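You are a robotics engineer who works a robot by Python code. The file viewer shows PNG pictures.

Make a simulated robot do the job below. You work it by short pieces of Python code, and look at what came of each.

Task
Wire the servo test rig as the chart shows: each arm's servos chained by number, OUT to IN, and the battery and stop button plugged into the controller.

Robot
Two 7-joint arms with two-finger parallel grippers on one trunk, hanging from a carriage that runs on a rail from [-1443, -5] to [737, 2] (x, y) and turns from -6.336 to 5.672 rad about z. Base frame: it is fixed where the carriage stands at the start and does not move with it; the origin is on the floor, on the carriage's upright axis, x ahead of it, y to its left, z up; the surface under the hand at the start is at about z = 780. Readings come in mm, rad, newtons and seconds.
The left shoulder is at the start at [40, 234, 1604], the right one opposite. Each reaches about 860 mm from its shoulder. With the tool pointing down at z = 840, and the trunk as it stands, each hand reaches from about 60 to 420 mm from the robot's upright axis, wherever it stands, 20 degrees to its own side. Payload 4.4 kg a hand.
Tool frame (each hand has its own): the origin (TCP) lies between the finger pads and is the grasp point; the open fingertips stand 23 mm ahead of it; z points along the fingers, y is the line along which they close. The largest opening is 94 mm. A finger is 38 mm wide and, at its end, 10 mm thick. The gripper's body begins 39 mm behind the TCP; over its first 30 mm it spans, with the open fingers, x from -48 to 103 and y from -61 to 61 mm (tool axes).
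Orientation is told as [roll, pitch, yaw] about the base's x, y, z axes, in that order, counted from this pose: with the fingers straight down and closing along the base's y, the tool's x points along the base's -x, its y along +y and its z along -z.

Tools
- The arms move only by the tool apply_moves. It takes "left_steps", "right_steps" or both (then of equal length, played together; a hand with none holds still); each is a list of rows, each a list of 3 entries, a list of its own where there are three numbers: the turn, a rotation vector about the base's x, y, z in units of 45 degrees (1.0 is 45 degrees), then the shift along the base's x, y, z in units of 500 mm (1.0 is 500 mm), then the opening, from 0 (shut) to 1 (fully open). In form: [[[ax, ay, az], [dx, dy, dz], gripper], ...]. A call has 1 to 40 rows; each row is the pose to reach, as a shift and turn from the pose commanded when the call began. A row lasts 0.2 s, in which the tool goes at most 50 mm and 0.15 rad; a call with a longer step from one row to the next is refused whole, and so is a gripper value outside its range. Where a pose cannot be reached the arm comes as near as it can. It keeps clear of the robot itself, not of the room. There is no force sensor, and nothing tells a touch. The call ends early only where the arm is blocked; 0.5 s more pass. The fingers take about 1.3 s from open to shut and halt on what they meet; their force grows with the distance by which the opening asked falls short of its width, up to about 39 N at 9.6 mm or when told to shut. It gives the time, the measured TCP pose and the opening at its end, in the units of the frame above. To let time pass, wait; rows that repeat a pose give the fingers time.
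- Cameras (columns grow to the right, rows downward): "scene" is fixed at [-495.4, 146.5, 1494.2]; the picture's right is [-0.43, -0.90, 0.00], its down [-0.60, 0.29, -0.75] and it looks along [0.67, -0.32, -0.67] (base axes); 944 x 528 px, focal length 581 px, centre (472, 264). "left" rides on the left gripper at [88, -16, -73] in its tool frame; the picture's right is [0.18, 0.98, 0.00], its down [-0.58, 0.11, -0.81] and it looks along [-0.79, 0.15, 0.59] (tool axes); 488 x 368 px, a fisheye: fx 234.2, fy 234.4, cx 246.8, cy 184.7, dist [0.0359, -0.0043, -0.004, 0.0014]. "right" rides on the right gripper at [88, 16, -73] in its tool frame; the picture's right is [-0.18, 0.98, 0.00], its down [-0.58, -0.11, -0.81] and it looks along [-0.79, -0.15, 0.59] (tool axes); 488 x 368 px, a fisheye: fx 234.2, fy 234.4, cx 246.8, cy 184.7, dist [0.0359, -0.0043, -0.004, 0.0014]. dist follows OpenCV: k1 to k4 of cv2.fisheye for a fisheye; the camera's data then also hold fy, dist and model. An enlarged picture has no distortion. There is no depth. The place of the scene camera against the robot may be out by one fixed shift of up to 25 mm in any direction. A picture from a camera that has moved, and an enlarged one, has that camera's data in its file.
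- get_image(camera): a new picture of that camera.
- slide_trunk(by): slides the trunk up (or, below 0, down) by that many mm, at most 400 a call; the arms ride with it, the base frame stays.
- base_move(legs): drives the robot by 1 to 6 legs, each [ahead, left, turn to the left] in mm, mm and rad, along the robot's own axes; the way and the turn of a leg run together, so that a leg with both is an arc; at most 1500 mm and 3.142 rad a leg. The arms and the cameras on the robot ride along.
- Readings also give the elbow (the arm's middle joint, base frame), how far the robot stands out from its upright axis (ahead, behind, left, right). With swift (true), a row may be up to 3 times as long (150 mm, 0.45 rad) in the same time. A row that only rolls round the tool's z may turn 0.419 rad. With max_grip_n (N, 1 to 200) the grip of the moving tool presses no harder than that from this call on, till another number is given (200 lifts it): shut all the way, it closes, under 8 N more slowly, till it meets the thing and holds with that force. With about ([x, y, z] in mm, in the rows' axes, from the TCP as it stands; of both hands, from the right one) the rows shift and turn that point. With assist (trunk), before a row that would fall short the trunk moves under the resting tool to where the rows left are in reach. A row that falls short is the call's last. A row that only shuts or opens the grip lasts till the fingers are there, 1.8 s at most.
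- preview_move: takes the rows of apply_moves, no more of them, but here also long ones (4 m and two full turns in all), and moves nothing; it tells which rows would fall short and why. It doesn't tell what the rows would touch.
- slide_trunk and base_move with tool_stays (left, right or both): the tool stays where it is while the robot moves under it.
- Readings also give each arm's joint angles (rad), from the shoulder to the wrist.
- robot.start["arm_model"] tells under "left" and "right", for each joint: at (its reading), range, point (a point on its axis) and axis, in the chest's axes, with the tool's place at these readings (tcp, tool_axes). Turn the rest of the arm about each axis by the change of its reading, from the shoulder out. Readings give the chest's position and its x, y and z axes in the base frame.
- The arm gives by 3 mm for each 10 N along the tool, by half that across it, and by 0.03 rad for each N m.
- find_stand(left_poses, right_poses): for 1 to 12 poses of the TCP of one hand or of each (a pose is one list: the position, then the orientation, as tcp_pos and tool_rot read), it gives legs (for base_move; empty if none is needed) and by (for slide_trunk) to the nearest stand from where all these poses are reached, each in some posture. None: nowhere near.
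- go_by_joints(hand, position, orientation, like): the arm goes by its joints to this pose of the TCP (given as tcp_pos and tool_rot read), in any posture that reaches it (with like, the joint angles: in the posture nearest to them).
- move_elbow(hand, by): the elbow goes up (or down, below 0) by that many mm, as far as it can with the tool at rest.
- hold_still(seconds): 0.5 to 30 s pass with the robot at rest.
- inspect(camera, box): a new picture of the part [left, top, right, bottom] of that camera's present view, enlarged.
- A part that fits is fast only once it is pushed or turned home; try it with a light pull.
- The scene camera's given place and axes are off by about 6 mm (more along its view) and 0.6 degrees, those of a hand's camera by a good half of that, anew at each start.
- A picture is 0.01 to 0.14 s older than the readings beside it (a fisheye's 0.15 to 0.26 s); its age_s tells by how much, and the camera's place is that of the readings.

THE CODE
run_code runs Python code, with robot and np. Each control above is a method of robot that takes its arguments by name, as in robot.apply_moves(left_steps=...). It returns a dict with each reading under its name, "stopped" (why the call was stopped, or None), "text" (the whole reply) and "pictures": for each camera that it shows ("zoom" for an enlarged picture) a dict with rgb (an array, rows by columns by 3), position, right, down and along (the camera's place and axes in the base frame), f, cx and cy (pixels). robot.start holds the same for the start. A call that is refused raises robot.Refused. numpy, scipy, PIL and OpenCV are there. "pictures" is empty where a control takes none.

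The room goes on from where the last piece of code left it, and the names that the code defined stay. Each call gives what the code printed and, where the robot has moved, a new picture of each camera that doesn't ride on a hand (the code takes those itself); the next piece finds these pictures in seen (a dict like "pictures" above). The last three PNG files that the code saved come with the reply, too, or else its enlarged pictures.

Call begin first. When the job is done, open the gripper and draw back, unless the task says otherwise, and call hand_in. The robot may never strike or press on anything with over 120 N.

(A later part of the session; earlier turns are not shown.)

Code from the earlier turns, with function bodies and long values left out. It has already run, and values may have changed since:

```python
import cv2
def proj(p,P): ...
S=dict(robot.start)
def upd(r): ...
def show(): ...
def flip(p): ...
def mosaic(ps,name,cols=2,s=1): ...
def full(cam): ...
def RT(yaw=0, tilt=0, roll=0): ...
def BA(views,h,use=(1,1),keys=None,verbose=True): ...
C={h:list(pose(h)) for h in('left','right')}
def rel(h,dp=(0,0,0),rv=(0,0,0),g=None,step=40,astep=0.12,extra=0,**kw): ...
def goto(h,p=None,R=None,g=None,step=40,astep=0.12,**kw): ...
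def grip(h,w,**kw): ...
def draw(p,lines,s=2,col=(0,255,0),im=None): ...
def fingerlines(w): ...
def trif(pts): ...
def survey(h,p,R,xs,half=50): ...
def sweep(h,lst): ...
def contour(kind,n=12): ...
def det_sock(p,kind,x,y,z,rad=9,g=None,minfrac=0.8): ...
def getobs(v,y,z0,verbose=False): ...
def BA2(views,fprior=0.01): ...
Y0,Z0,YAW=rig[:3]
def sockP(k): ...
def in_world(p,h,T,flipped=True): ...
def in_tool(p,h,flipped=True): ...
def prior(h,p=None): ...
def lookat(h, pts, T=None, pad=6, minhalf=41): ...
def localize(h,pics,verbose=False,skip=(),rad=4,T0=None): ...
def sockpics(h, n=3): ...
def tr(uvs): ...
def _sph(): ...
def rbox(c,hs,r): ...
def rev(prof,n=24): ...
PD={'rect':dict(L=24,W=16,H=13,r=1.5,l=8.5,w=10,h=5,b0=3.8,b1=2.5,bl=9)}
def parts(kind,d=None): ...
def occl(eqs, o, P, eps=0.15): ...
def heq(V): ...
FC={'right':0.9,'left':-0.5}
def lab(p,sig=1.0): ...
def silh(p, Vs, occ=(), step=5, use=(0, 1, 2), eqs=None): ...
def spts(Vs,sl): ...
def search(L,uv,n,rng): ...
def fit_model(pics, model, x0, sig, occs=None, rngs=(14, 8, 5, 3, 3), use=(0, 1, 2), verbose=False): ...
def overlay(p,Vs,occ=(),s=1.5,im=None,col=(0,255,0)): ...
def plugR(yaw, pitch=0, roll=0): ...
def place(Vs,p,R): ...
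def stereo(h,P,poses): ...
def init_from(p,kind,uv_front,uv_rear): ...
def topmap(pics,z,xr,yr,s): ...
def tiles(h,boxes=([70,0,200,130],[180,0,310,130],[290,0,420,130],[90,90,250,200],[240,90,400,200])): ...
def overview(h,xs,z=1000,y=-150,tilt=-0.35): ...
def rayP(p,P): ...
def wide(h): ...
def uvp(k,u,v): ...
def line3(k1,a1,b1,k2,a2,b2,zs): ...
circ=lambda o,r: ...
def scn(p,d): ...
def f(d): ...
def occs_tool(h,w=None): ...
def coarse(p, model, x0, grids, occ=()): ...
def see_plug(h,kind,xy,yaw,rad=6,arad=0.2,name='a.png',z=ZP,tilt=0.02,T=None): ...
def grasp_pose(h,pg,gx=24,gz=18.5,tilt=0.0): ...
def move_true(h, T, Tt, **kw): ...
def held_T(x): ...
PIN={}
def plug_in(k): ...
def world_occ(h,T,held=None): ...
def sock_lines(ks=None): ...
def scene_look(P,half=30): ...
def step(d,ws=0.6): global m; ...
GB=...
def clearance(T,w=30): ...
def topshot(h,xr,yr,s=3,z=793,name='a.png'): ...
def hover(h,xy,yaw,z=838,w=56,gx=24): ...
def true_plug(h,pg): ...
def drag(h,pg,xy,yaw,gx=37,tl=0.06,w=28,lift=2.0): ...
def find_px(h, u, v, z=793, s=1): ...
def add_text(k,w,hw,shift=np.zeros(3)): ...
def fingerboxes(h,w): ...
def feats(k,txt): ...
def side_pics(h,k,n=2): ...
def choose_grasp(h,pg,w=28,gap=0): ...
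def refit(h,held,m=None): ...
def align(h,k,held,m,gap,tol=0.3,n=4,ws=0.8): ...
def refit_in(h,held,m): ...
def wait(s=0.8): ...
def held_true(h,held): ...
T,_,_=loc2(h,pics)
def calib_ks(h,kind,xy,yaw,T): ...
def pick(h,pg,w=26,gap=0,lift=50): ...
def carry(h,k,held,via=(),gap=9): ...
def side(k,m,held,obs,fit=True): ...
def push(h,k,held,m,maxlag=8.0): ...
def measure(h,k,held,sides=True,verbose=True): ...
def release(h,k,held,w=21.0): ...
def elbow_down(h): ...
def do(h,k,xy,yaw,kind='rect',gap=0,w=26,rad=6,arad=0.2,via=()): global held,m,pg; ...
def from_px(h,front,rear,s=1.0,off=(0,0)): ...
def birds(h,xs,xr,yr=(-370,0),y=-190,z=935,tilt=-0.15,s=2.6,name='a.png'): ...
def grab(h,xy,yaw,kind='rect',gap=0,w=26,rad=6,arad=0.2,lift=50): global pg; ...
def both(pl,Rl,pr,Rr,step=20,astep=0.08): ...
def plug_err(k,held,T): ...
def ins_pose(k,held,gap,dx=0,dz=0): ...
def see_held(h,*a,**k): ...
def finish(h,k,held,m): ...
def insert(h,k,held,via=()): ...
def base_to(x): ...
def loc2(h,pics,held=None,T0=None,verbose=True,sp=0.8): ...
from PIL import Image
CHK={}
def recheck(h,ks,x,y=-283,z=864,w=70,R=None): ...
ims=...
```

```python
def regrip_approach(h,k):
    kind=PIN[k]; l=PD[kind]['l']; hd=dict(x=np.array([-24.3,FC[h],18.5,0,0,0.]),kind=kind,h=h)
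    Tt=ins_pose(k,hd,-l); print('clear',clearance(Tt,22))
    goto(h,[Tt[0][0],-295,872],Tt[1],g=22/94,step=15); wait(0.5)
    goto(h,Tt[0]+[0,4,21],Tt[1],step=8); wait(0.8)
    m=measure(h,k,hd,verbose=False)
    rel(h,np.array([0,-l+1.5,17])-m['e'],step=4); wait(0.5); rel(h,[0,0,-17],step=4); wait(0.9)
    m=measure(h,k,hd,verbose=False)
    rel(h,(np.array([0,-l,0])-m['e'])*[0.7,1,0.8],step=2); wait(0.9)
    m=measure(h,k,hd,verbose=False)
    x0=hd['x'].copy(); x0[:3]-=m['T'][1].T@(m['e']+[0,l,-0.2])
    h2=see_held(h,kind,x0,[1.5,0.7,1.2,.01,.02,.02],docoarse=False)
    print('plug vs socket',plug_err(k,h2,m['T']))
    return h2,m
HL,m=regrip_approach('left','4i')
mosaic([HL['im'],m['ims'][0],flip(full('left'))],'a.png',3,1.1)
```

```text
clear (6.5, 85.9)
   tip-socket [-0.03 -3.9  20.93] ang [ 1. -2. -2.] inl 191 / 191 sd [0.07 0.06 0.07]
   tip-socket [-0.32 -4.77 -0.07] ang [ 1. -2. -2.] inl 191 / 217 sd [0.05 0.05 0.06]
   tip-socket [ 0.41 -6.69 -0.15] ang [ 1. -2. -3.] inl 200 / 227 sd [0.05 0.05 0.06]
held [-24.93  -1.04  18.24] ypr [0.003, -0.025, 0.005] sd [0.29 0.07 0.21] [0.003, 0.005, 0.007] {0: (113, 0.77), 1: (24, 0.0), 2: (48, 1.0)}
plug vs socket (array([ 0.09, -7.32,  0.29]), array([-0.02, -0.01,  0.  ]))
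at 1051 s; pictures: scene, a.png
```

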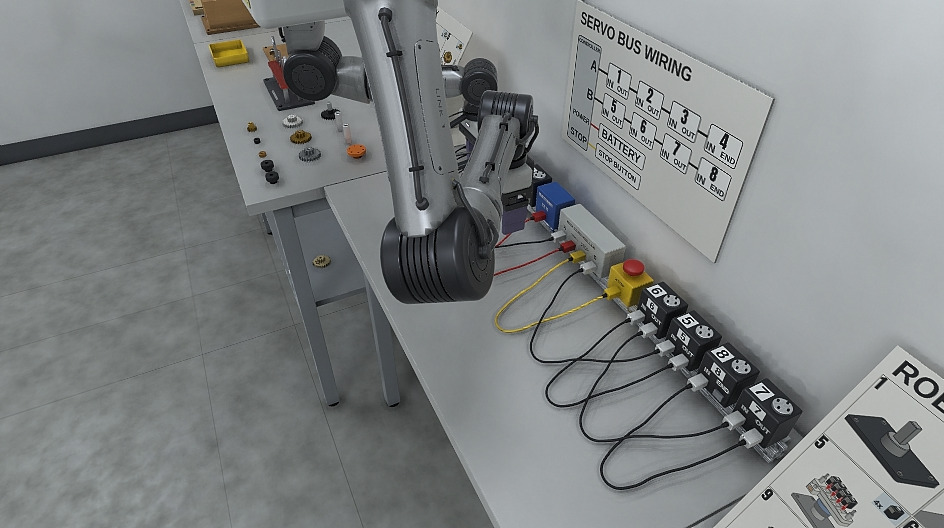

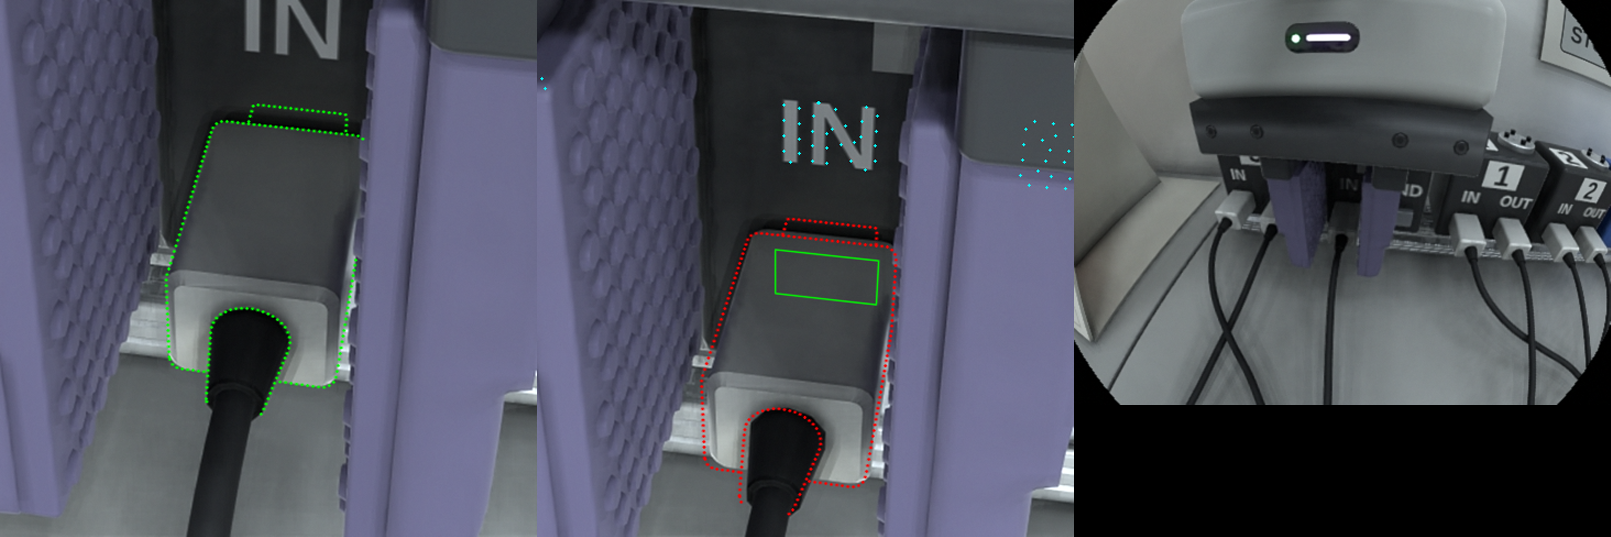

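```python
h='left';k='4i'
gw=grip(h,0); wait(0.6); print('width',gw)
x0=HL['x'].copy(); x0[1]=FC[h]+0.1; x0[3]=0; x0[5]=0
HL=see_held(h,'rect',x0,[0.4,0.4,0.4,.008,.02,.008],docoarse=False)
m=measure(h,k,HL)
ok,HL,m=push(h,k,HL,m,maxlag=7.0); print(ok)
if ok:
    im=release(h,k,HL)
    ims=recheck('left',['3i','3o','4i'],533,w=94)
    mosaic([im]+ims,'a.png',2,1.2)
```

```text
width 14.6
held [-25.01  -0.76  18.18] ypr [-0.004, -0.025, 0.001] sd [0.25 0.1  0.19] [0.004, 0.005, 0.007] {0: (36, 0.92), 1: (15, 0.0), 2: (48, 1.0)}
loc 4i':33/41 1i':65/65 4e':68/68 3i':65/65 T [ 499.24 -331.49  840.39] corr [ 0.64 -0.6   0.34] sd [0.05 0.05 0.06]
   tip-socket [ 0.06 -7.23  0.32] ang [-23.  -3.  -7.] inl 231 / 239 sd [0.05 0.05 0.06]
   step 3.0 depth 7.20 x -0.00 z 0.22 lag [ 0.04 -2.87 -0.1 ] inl 239/239
   step 3.0 depth 7.28 x -0.01 z 0.18 lag [ 0.05 -5.73 -0.2 ] inl 247/247
   pull test: depth 7.28 -> 7.26 [0.11 1.78 0.07]
True
SEATED 4i front gap -0.15 [-0.   -7.34  0.29] [-23.  -2.  -1.] {0: (101, 0.75), 2: (48, 1.0)}
3i    gap  0.15  dx -0.33 dz  0.04 ypr [ 0.01 -0.   -0.  ] {0: (95, 0.8), 2: (34, 1.0)} loc [434 434]
3o    gap -0.43  dx -0.37 dz  0.06 ypr [ 0.02 -0.01 -0.01] {0: (98, 0.81), 2: (34, 1.0)} loc [434 434]
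4i    gap  0.59  dx  0.07 dz  0.04 ypr [-0.   -0.    0.01] {0: (96, 0.68), 2: (34, 1.0)} loc [434 434]
 -- {"3i'": (130, 130), "3o'": (194, 194), "4i'": (64, 64), "4e'": (46, 46)}
at 1065 s; pictures: scene, a.png
```

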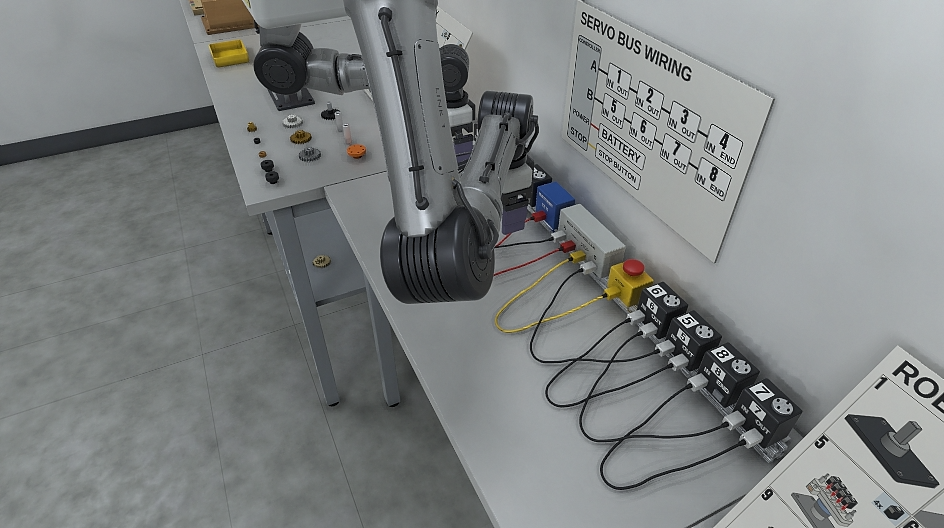

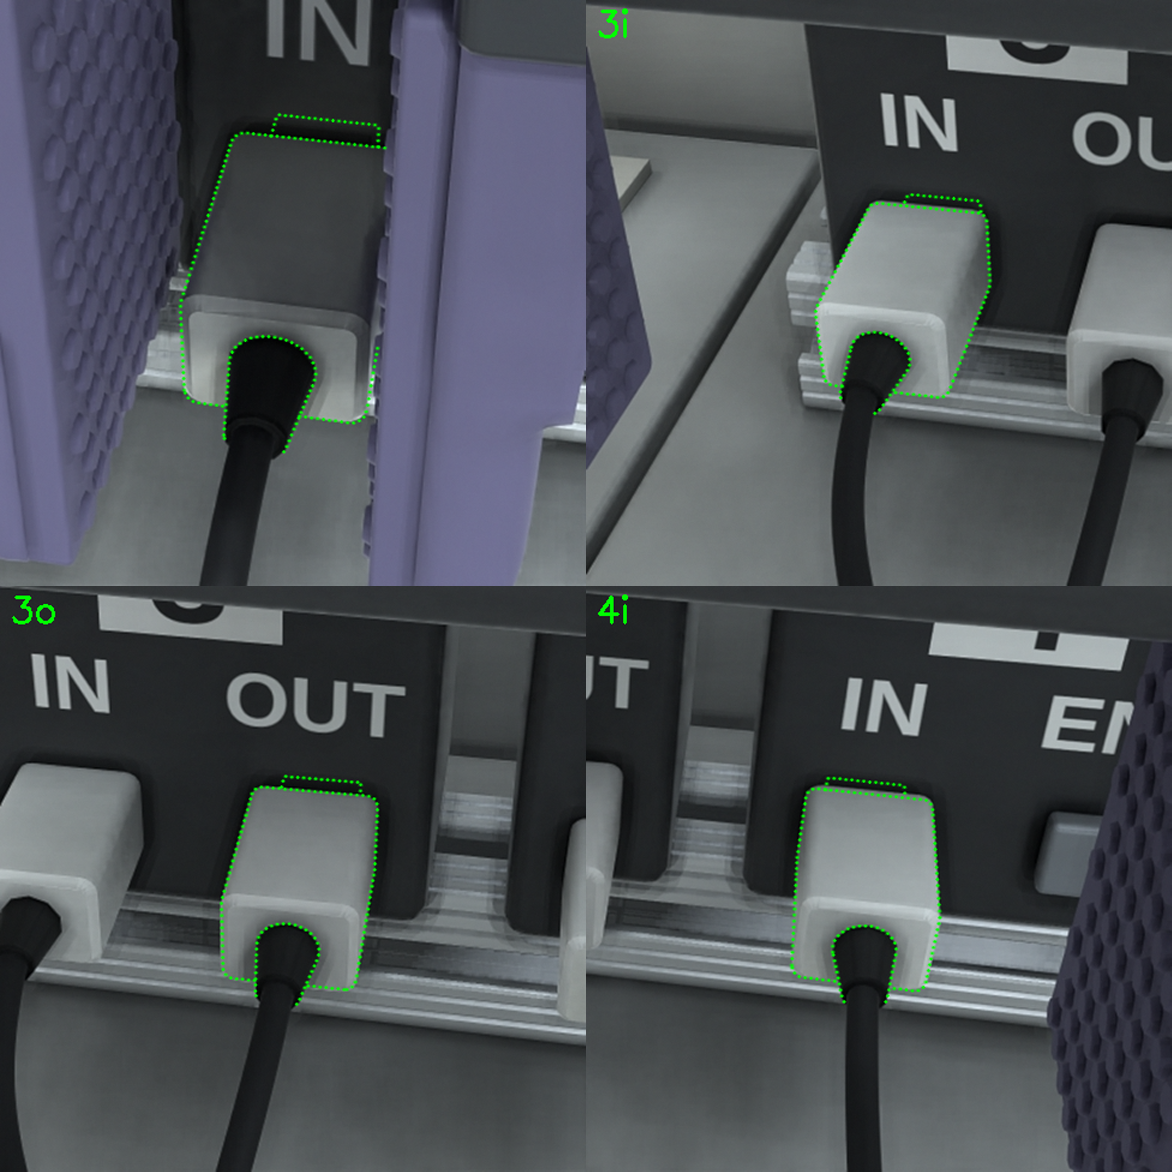

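```python
goto('left',[520,-230,930],RT(0),step=25)
goto('right',[230,-230,930],RT(0),step=25)
base_to(130)
show()
ims=recheck('right',['A','PW'],180) if False else []
print(C['left'][0],C['right'][0])
```

```text
[125.7, 1.3, -1.546] None
t 1069.8
left_tcp_pos [269.2, -231.4, 928.2]
left_tool_rot [0.002, 0.004, -1.567]
left_grip_width 93.5
left_joint angles [-0.298, 0.232, -0.499, 2.183, 0.052, -1.813, 0.539]
left_elbow [430.7, 49.3, 1046.8]
right_tcp_pos [-21.8, -229.7, 929.0]
right_tool_rot [0.005, -0.001, -1.567]
right_grip_width 69.5
right_joint angles [-0.141, 0.524, -0.744, 2.208, 0.279, -1.726, 0.913]
right_elbow [-274.1, -25.1, 1066.7]
robot x, y, heading [125.7, 1.3, -1.546]
stands out [287.0, 119.0, 377.0, 483.0]
chest position [126.6, -0.2, 1404.0]
trunk travel left (down, up) [-541.0, 229.0]
[ 269.   -230.46  929.61] [ -21.6  -229.81  929.09]
at 1070 s; pictures: scene
```

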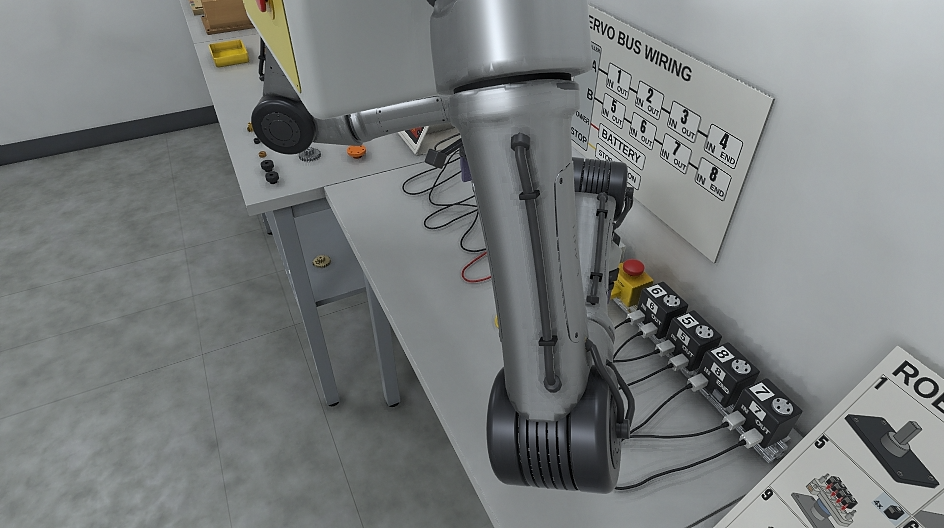

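```python
def recheck(h,ks,x,y=-283,z=864,w=70):
    goto(h,[x,y,z],RT(0),g=w/94,step=20); wait(0.9)
    pics=[lookat(h,[sockP(k)+[0,0,20],sockP(k)+[0,34,-8]],pad=6) for k in ks]
    T,info,sd=loc2(h,pics,None,verbose=False); n=np.sum(list(info.values()) or [(0,0)],0); ims=[]
    occ=[heq(V@T[1].T+T[0]) for V in fingerboxes(h,S[h+'_grip_width'])]
    for k,pic in zip(ks,pics):
        Vs0=parts(PIN[k]); mdl=lambda x,i:place(Vs0,x[:3],plugR(*x[3:6])); w_=in_world(pic,h,T)
        x0=np.r_[sockP(k),YAW,0,0]
        x_,s_,q=fit_model([w_],mdl,x0,[0.5,2.5,0.15,.01,.02,.01],[occ],rngs=(12,8,5,3,3),use=(0,2))
        d=x_[:3]-sockP(k); CHK[k]=d; print('%-5s gap %5.2f  dx %5.2f dz %5.2f'%(k,d[1],d[0],d[2]),'ypr',np.round(x_[3:],3).tolist(),q,'loc',n)
        im=np.ascontiguousarray(pic['rgb']).copy()
        cv2.putText(im,k,(8,30),0,1.0,(0,255,0),2); ims.append(im)
    return ims
goto('right',[-45,-250,910],RT(0),step=20)
ims=recheck('left',['A','PW'],180)+recheck('left',['ST','B'],115)
goto('left',[260,-230,930],RT(0),step=20)
ims+=recheck('right',['stop'],32)+recheck('right',['6i','6o'],-44)+recheck('right',['5i','5o'],-114)
goto('right',[-60,-230,930],RT(0),step=20)
mosaic(ims,'a.png',3,0.95)
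```

```text
A     gap -0.59  dx  0.17 dz  0.05 ypr [-0.002, -0.016, -0.002] {0: (96, 0.85), 2: (33, 1.0)} loc [299 299]
PW    gap -0.62  dx -0.01 dz  0.04 ypr [0.01, -0.01, 0.001] {0: (94, 0.98), 2: (32, 1.0)} loc [299 299]
ST    gap -0.75  dx  0.12 dz  0.04 ypr [-0.004, -0.009, 0.001] {0: (96, 0.91), 2: (33, 1.0)} loc [382 382]
B     gap -0.60  dx -0.19 dz  0.08 ypr [0.003, -0.012, 0.0] {0: (97, 0.9), 2: (33, 1.0)} loc [382 382]
stop  gap -0.76  dx -0.03 dz  0.05 ypr [-0.002, -0.014, 0.004] {0: (100, 0.9), 2: (35, 1.0)} loc [120 120]
6i    gap -0.66  dx -0.18 dz  0.08 ypr [0.001, -0.012, 0.001] {0: (102, 0.84), 2: (35, 1.0)} loc [310 310]
6o    gap -0.77  dx -0.18 dz  0.06 ypr [0.004, -0.015, 0.003] {0: (100, 0.76), 2: (35, 0.97)} loc [310 310]
5i    gap -0.65  dx -0.11 dz  0.07 ypr [0.0, -0.02, 0.0] {0: (101, 0.78), 2: (35, 1.0)} loc [250 250]
5o    gap -0.58  dx -0.15 dz  0.07 ypr [0.002, -0.019, 0.005] {0: (99, 0.8), 2: (35, 0.97)} loc [250 250]
at 1086 s; pictures: scene, a.png
```

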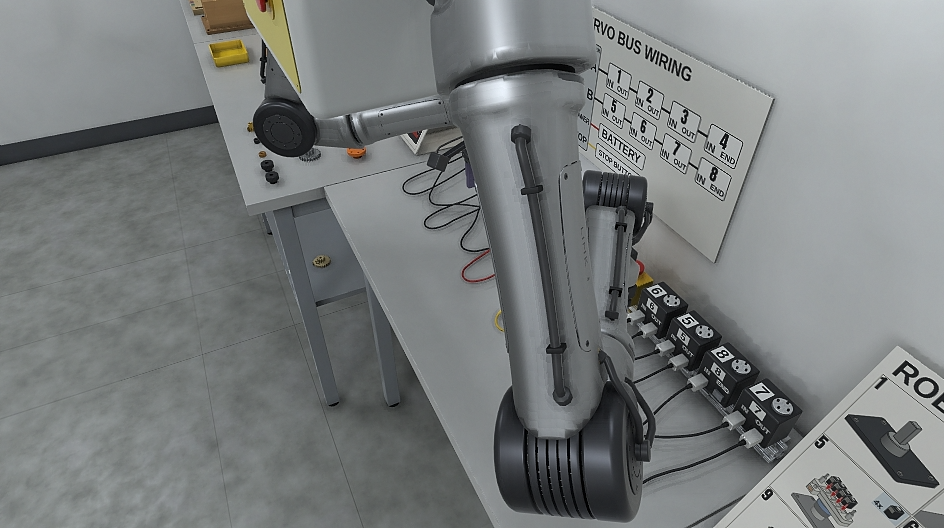

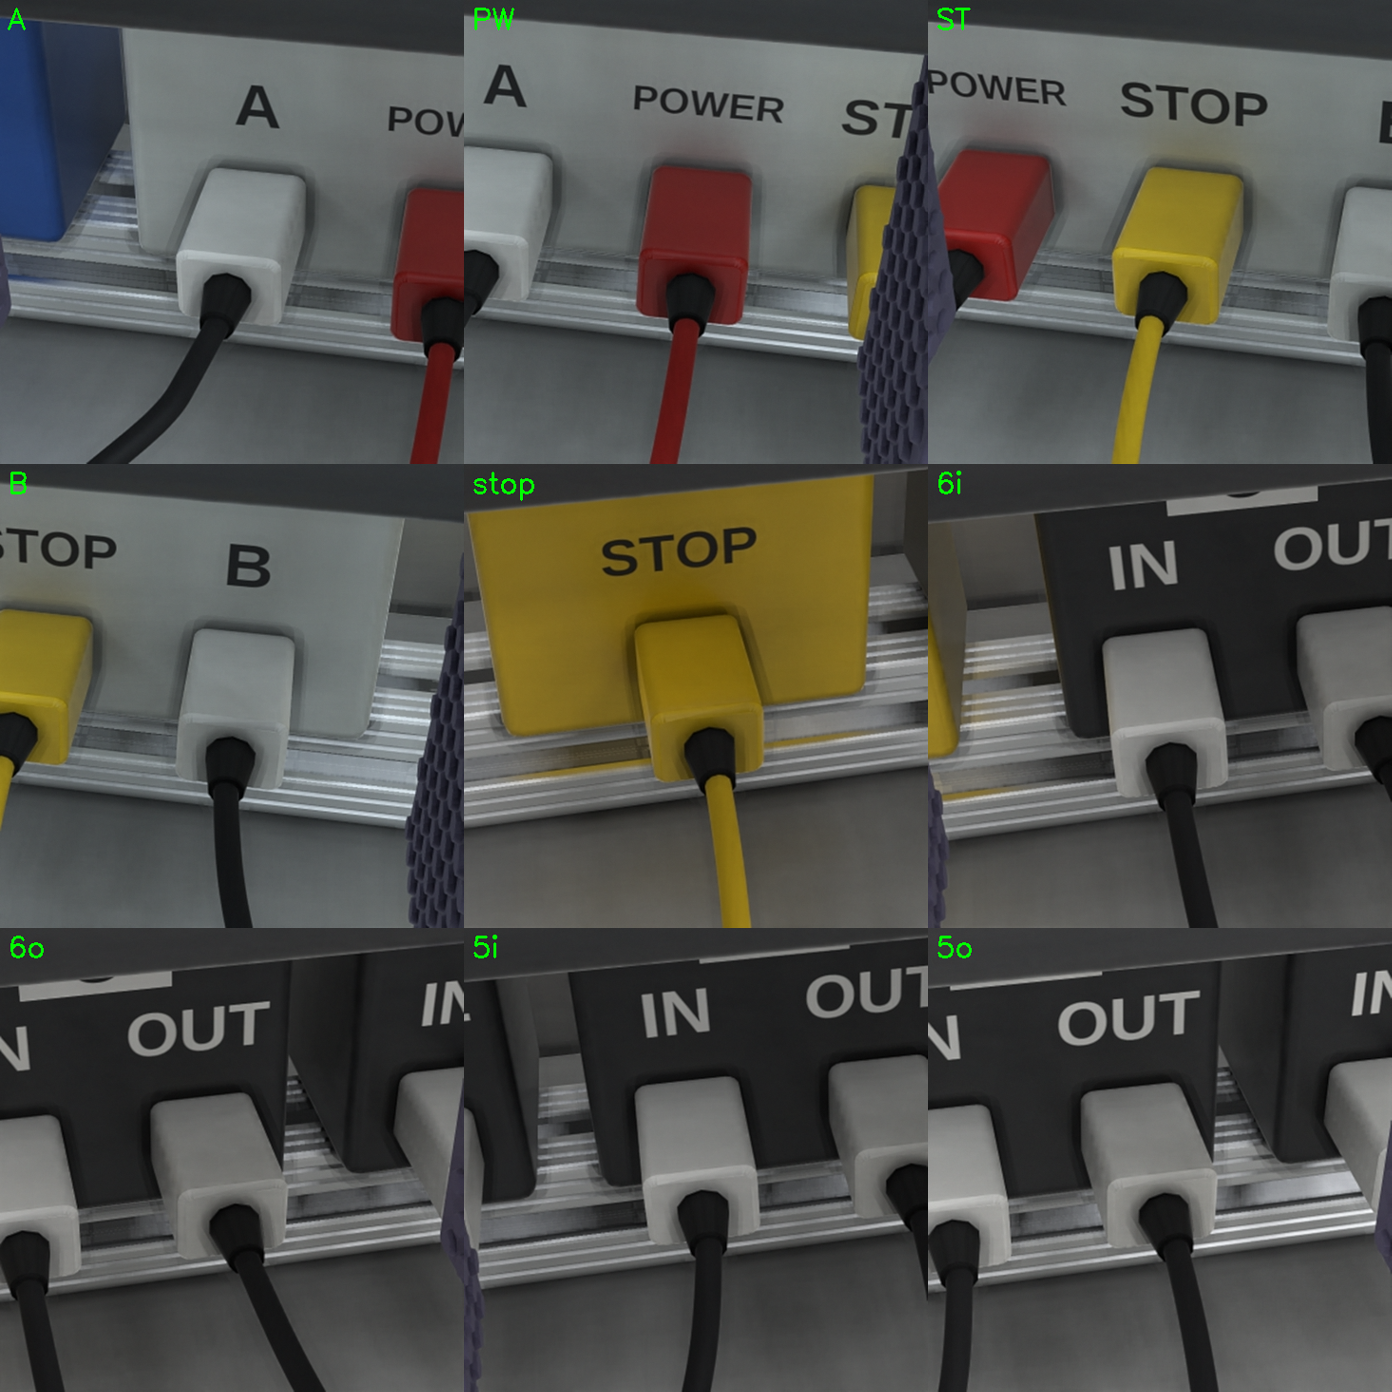

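```python
goto('right',[20,-220,930],RT(0),step=20)
base_to(-70)
print(C['left'][0],C['right'][0],clearance((np.array([-248,-283,864.]),RT(0)),70))
ims=recheck('right',['8i'],-170)+recheck('right',['7i','7o'],-248)
goto('right',[-180,-220,930],RT(0),step=20)
mosaic(ims,'a.png',3,0.95)
```

```text
[-69.2, -2.2, -1.546] None
[  64.4  -230.62  929.87] [-173.84 -220.68  929.96] (36.6, 31.0)
8i    gap -0.44  dx -0.09 dz  0.07 ypr [0.003, -0.028, 0.005] {0: (102, 0.76), 2: (35, 1.0)} loc [138 138]
7i    gap -0.68  dx  0.28 dz  0.07 ypr [0.002, -0.016, -0.001] {0: (101, 0.77), 2: (35, 1.0)} loc [235 240]
7o    gap -0.79  dx  0.16 dz  0.05 ypr [0.003, -0.01, 0.003] {0: (100, 0.79), 2: (35, 0.97)} loc [235 240]
at 1098 s; pictures: scene, a.png
```

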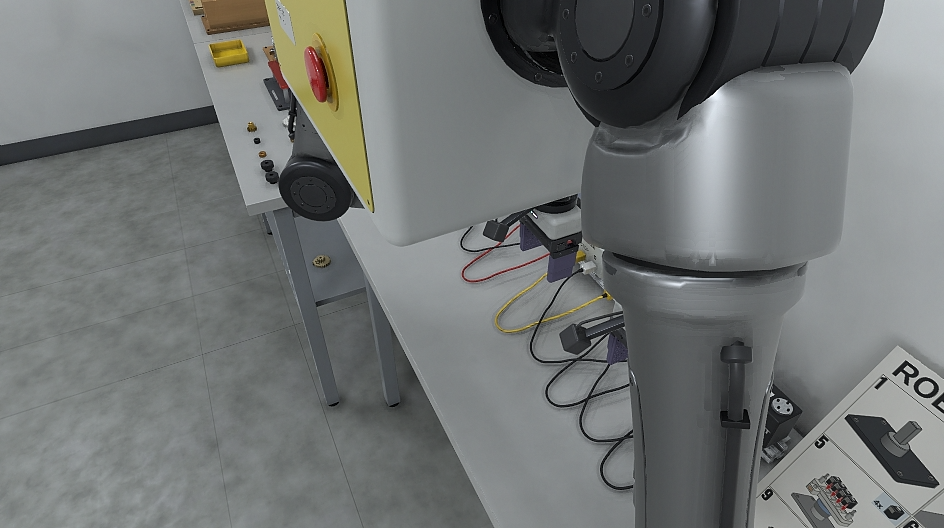

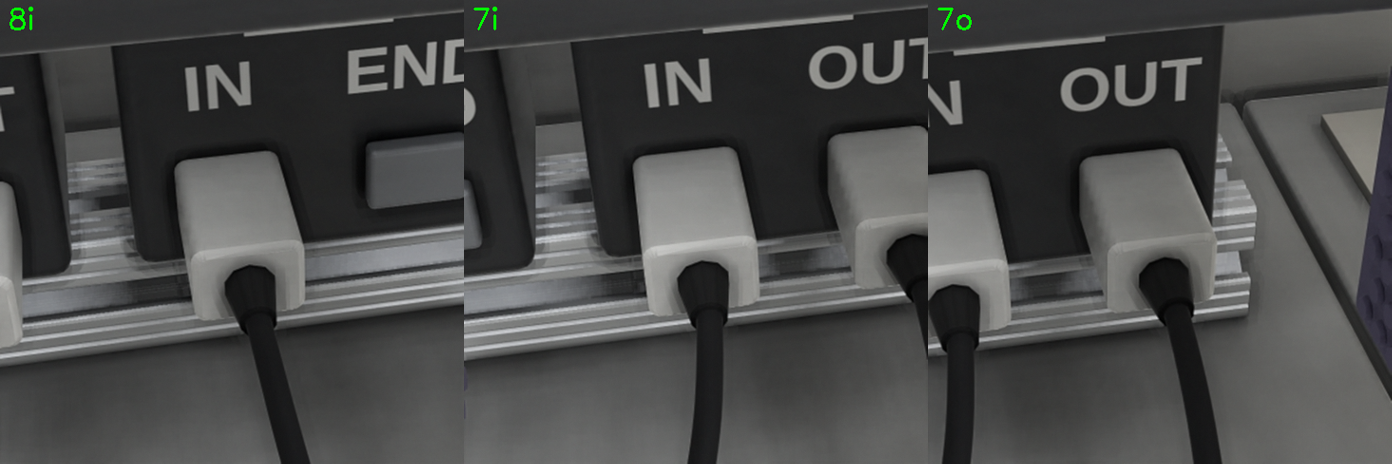

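```python
base_to(400)
goto('right',[250,-220,930],RT(0),step=20)
goto('left',[560,-283,880],RT(0),g=70/94,step=20); wait(0.8)
pic=lookat('left',[[620,-420,781],[570,-370,830],[620,-370,781]],pad=8); w_=in_world(pic,'left',prior('left',pic))
im=np.ascontiguousarray(pic['rgb']).copy()
for y in range(-440,-389,10):
    u,v=proj(w_,np.array([[600,y,781.]]))[0]; cv2.circle(im,(int(u),int(v)),2,(0,255,0),-1); cv2.putText(im,str(y),(int(u)+4,int(v)+3),0,0.35,(0,255,0),1)
mosaic([im,flip(full('left'))],'a.png',2,1.4); show(); print(GB)
```

```text
[400.7, -1.8, -1.556] None
t 1104.7
left_tcp_pos [560.2, -281.8, 880.8]
left_tool_rot [0.002, 0.002, -1.573]
left_grip_width 69.5
left_joint angles [-0.194, 0.229, -0.442, 1.953, 0.119, -1.681, 0.476]
left_elbow [709.3, 9.7, 1039.8]
right_tcp_pos [250.9, -219.7, 928.3]
right_tool_rot [-0.002, 0.002, -1.576]
right_grip_width 69.5
right_joint angles [-0.166, 0.522, -0.742, 2.222, 0.258, -1.73, 0.911]
right_elbow [-0.1, -11.6, 1069.1]
robot x, y, heading [400.7, -1.8, -1.556]
stands out [339.0, 94.0, 377.0, 483.0]
chest position [403.1, 0.9, 1404.0]
trunk travel left (down, up) [-542.0, 228.0]
[([-19, 19], [-1, 1], [-39, 23]), ([-28, 28], [-49, 49], [-62, -39]), ([-48, -27], [-25, 25], [-90, -47]), ([-31, 31], [-47, 47], [-95, -62]), ([70, 103], [-33, 33], [-95, -55])]
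at 1105 s; pictures: scene, a.png
```

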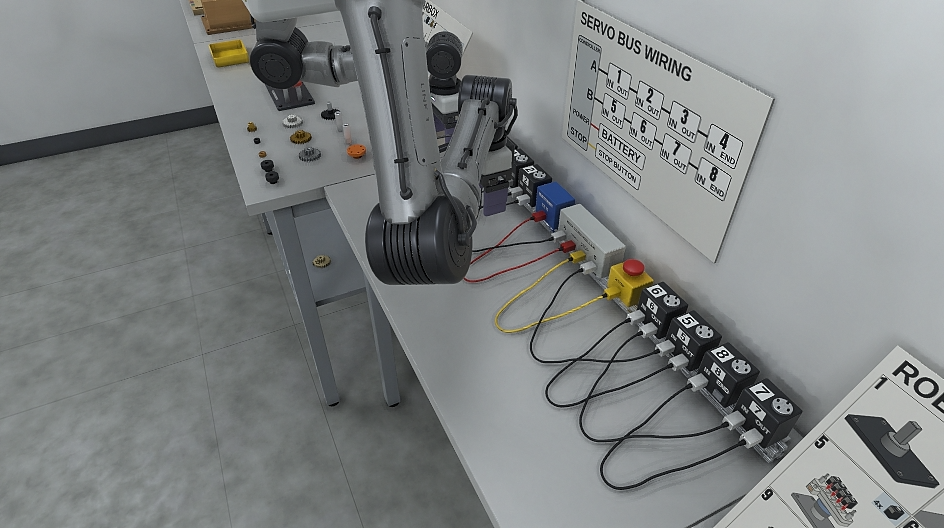

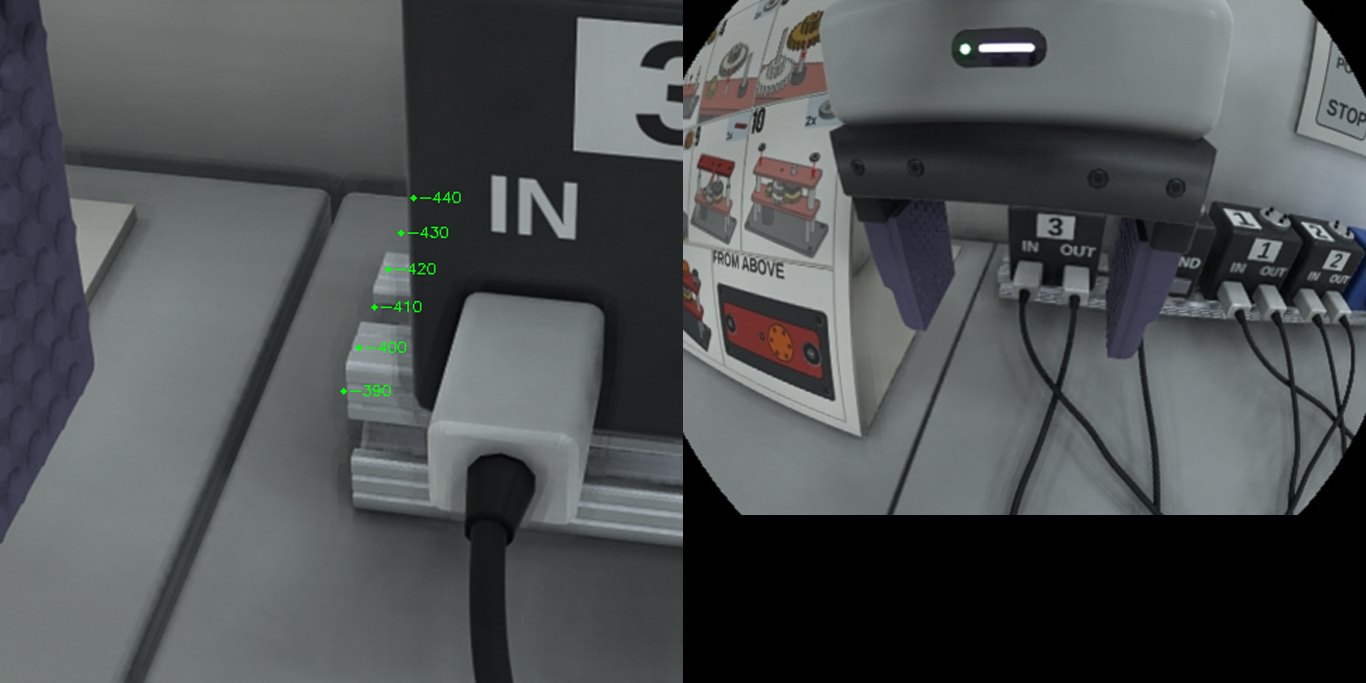

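```python
goto('left',[530,-250,930],RT(0),g=1.0,step=20)
print(robot.start['arm_model']['left']['joints'][-1] if 'joints' in robot.start['arm_model']['left'] else robot.start['arm_model']['left'])
r=robot.preview_move(left_steps=[[[0,0,2.0],[0,0,0],1.0],[[0,0,2.0],[0,-88/500,-12/500],1.0]]); print(r['text'][:800])
```

```text
{'at': [0.38397, -0.07226, -0.7367, 1.32174, 0.20438, -1.65527, 0.73374], 'range': [[-1.15192, 2.96706], [-0.40143, 2.56563], [-2.56563, 2.56563], [0.03491, 2.51327], [-2.86234, 2.86234], [-2.00713, 2.00713], [-3.00197, 3.00197]], 'point': [[40.0, 161.4, 0.0], [40.0, 234.4, 0.0], [82.0, 226.2, -103.9], [200.8, 186.4, -336.2], [284.1, 119.9, -357.9], [447.9, -27.8, -339.2], [447.9, -27.8, -394.2]], 'axis': [[0.0, -1.0, 0.0], [0.9272, 0.0, 0.3746], [-0.3736, 0.0722, 0.9248], [-0.6429, -0.7388, -0.2021], [-0.7401, 0.6672, -0.0845], [-0.6696, -0.7427, 0.0], [0.0, 0.0, 1.0]], 'slides': [False, False, False, False, False, False, False], 'tcp': [447.9, -27.8, -501.2], 'tool_axes': [[-1.0, 0.0, 0.0], [0.0, 1.0, 0.0], [0.0, 0.0, -1.0]]}
every row is in reach
at 1106 s; pictures: scene
```

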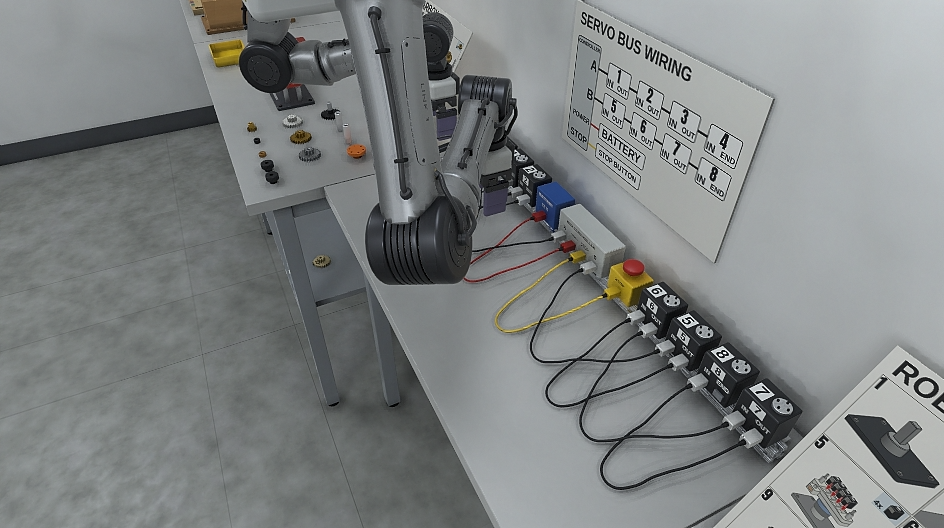

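```python
goto('left',[530,-250,930],RT(np.pi/2),astep=0.12); wait(0.3)
print(S['left_elbow'],S['left_joint angles'])
goto('left',[545,-338,918],RT(np.pi/2),step=12); wait(0.9)
print(S['left_elbow'],S['left_joint angles'],S['left_tcp_pos'])
def topgap(ks):
    ims=[]
    for k in ks:
        pic=lookat('left',[sockP(k)+[0,5,3]],pad=0,minhalf=31); im=np.ascontiguousarray(pic['rgb']).copy(); cv2.putText(im,k,(8,30),0,1.0,(0,255,0),2); ims.append(im)
    return ims
ims=topgap(['3i','3o','4i'])
mosaic(ims+[flip(full('left'))],'a.png',2,1.4)
```

```text
[571.4, 68.6, 1050.1] [-0.377, -0.15, -0.239, 2.136, -0.229, -1.794, 1.681]
[573.9, -15.6, 1035.8] [-0.136, -0.152, -0.152, 1.923, -0.173, -1.81, 1.649] [546.1, -337.9, 918.1]
at 1113 s; pictures: scene, a.png
```

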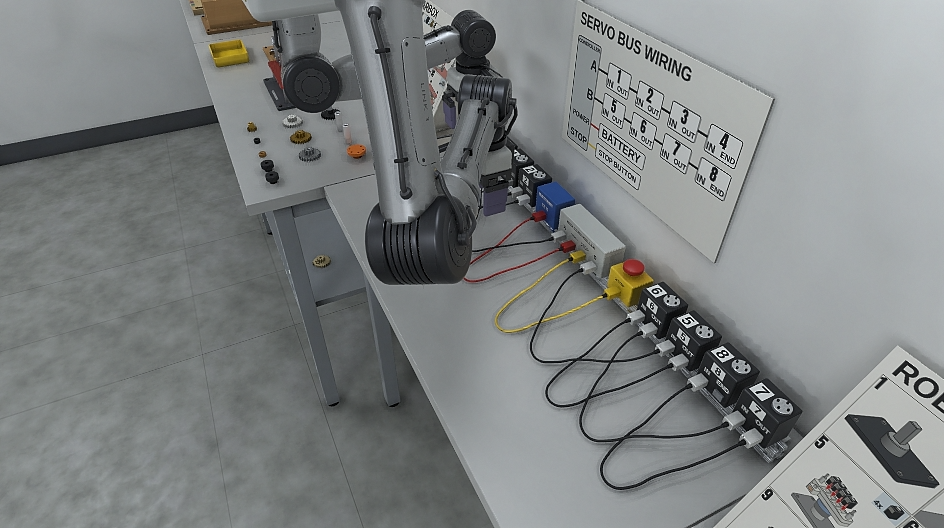

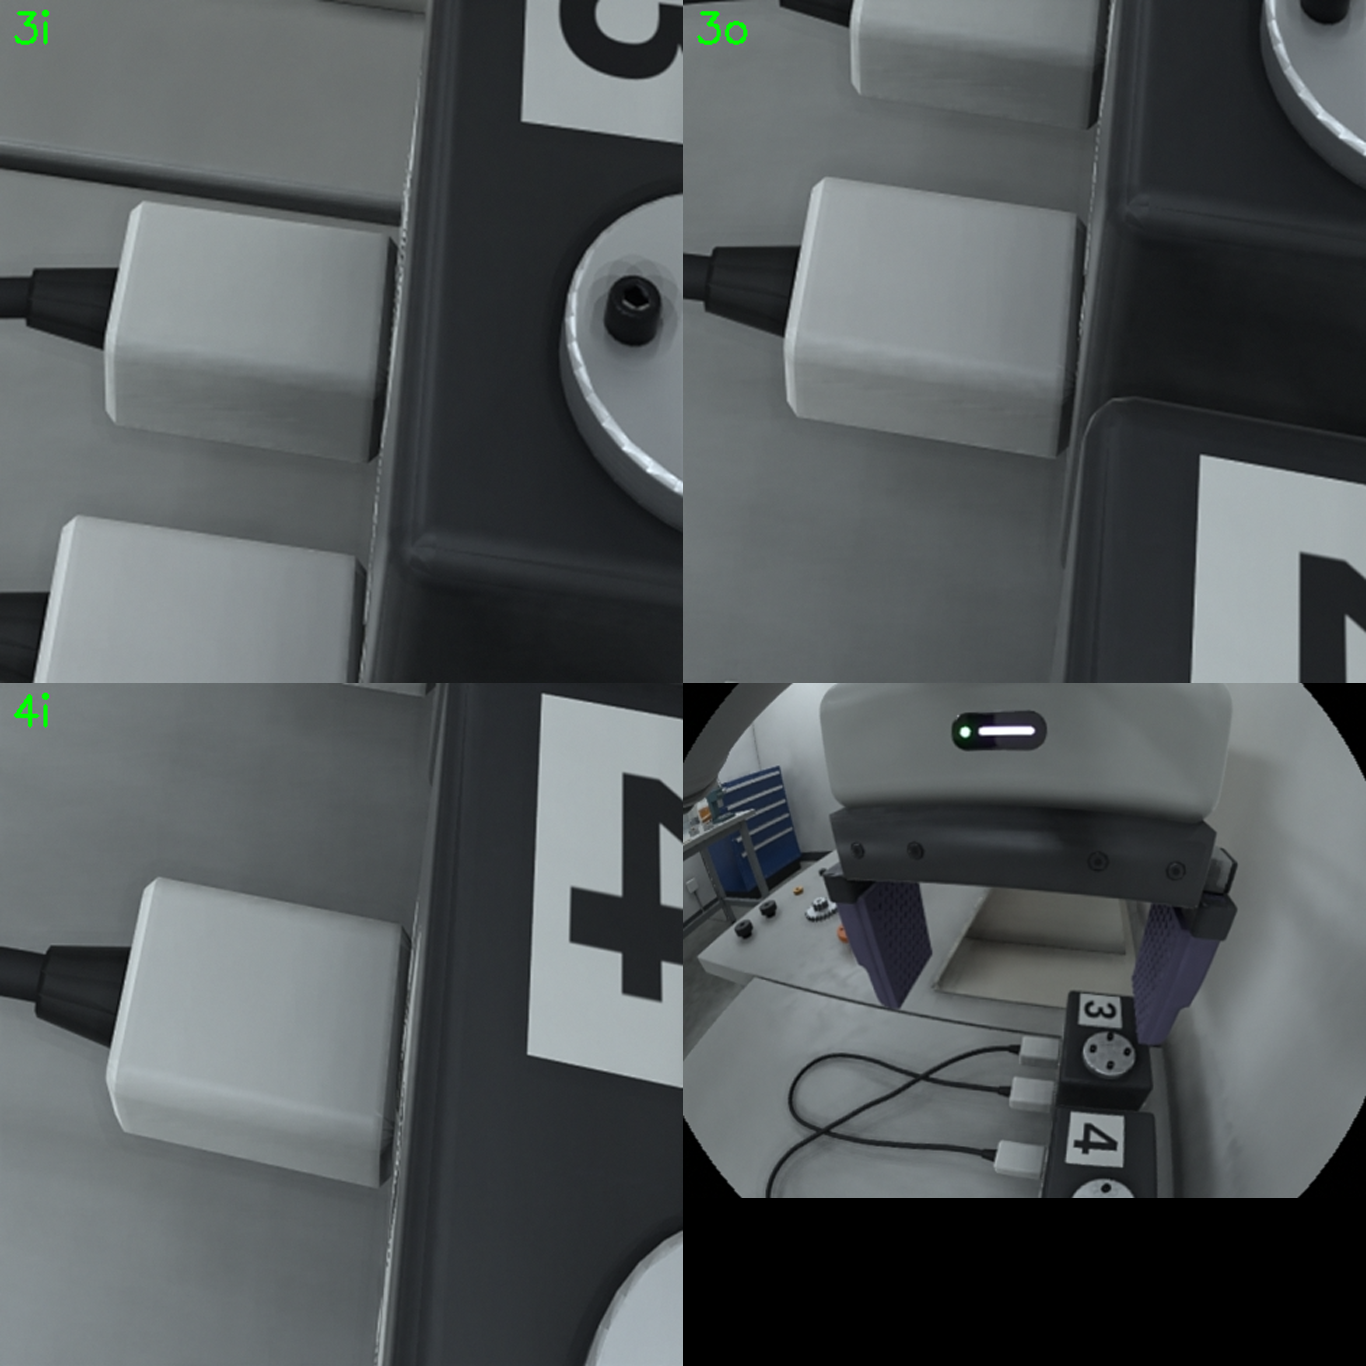

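```python
h='left'
for it in range(1):
    for k in ['3i','3o','4i']:
        pic=lookat(h,[sockP(k)+[0,12,3]],pad=0,minhalf=36); T=prior(h,pic) if k=='3i' else T; w_=in_world(pic,h,T)
        occ=[heq(V@T[1].T+T[0]) for V in fingerboxes(h,S[h+'_grip_width'])]
        Vs0=parts(PIN[k]); mdl=lambda x,i:place(Vs0,x[:3],plugR(*x[3:6]))
        x_,s_,q=fit_model([w_],mdl,np.r_[sockP(k),YAW,0,0],[2,2.5,0.3,.02,.01,.01],[occ],rngs=(20,12,8,5,3,3),use=(0,2))
        print(k,x_[:3]-sockP(k),np.round(x_[3:],3).tolist(),s_[:3],q)
goto('left',[530,-240,935],RT(np.pi/2),step=15)
goto('left',[530,-220,935],RT(0),astep=0.12); wait(0.3); show()
```

```text
3i [-0.83 -1.39 -0.27] [0.005, -0.009, 0.0] [0.18 0.05 0.24] {0: (122, 0.86), 2: (29, 0.9)}
3o [-0.71 -1.4  -0.34] [0.02, -0.008, 0.005] [0.13 0.05 0.24] {0: (129, 0.93), 2: (29, 0.93)}
4i [-0.17 -1.49 -0.25] [0.007, -0.007, 0.008] [0.08 0.04 0.24] {0: (135, 0.83), 2: (30, 0.73)}
t 1118.0
left_tcp_pos [530.3, -220.0, 934.2]
left_tool_rot [-0.003, -0.001, -1.571]
left_grip_width 94.1
left_joint angles [-0.23, 0.344, -0.653, 2.206, 0.127, -1.808, 0.733]
left_elbow [744.9, 20.7, 1047.3]
right_tcp_pos [250.1, -218.3, 927.7]
right_tool_rot [-0.002, 0.002, -1.576]
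right_grip_width 69.5
right_joint angles [-0.166, 0.522, -0.742, 2.22, 0.257, -1.73, 0.911]
right_elbow [-0.2, -11.6, 1071.2]
robot x, y, heading [400.7, -1.8, -1.556]
stands out [277.0, 97.0, 419.0, 483.0]
chest position [403.1, 0.9, 1404.4]
trunk travel left (down, up) [-542.0, 228.0]
at 1118 s; pictures: scene, 2820_zoom.png, 2821_zoom.png, 2822_zoom.png
```

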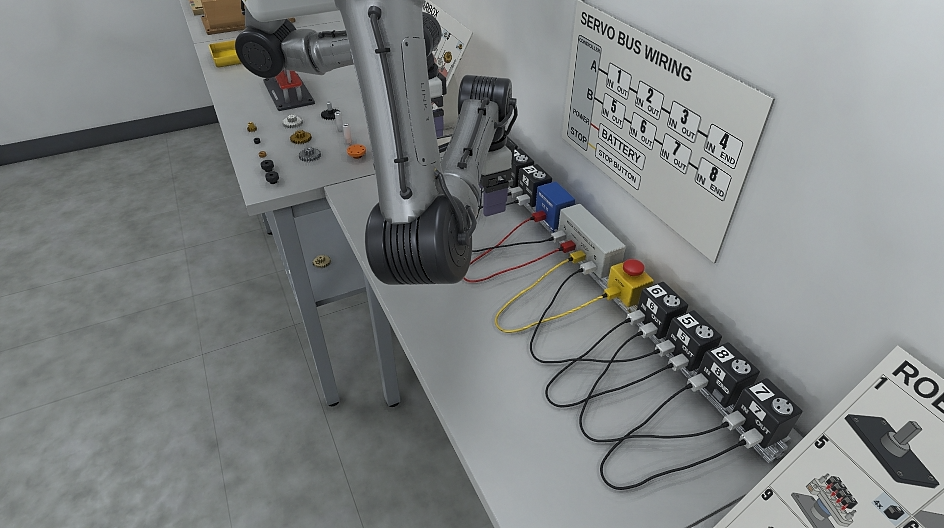

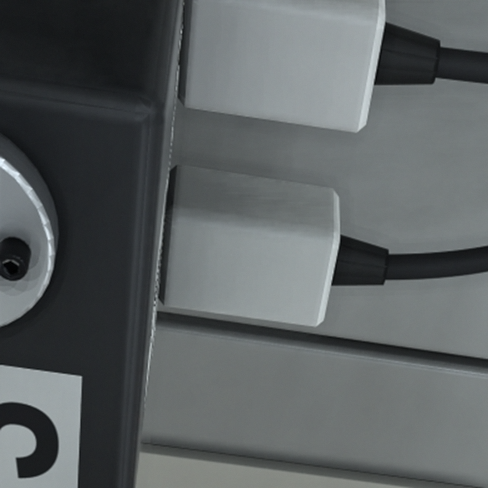

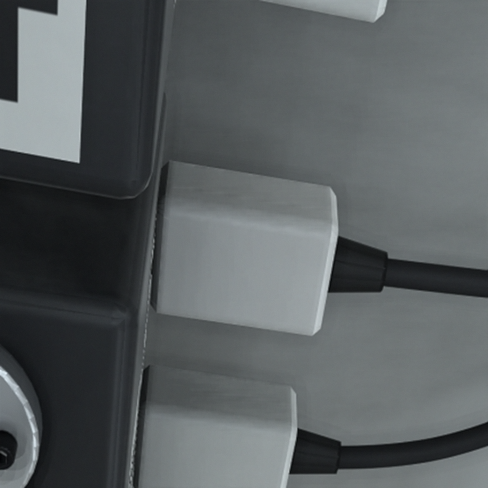

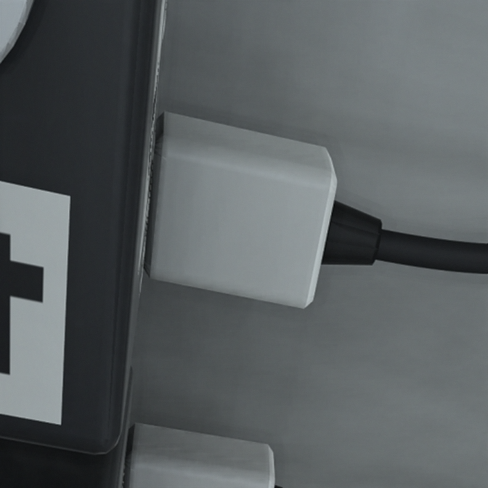

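```python
goto('right',[300,-200,935],RT(0),g=1.0,step=20)
goto('left',[530,-200,935],RT(0),g=1.0,step=20); wait(0.5)
upd(robot.slide_trunk(by=200)); wait(1.0); show()
z1=robot.inspect(camera='scene',box=[385,105,665,345])['pictures']['zoom']['rgb']
z2=robot.inspect(camera='scene',box=[500,230,820,510])['pictures']['zoom']['rgb']
z3=robot.inspect(camera='scene',box=[545,0,795,270])['pictures']['zoom']['rgb']
Image.fromarray(z1).save('f1.png'); Image.fromarray(z2).save('f2.png'); Image.fromarray(z3).save('f3.png')
```

```text
t 1124.1
left_tcp_pos [530.6, -199.7, 1135.4]
left_tool_rot [-0.003, -0.001, -1.571]
left_grip_width 94.1
left_joint angles [-0.271, 0.363, -0.674, 2.238, 0.103, -1.798, 0.756]
left_elbow [751.7, 36.2, 1252.9]
right_tcp_pos [299.0, -199.8, 1135.0]
right_tool_rot [-0.002, 0.002, -1.565]
right_grip_width 93.8
right_joint angles [-0.155, 0.415, -0.843, 2.22, 0.154, -1.803, 0.955]
right_elbow [36.6, -11.1, 1251.5]
robot x, y, heading [400.7, -1.8, -1.556]
stands out [273.0, 110.0, 426.0, 442.0]
chest position [401.7, 1.6, 1605.2]
trunk travel left (down, up) [-742.0, 28.0]
at 1124 s; pictures: scene, f1.png, f2.png, f3.png
```

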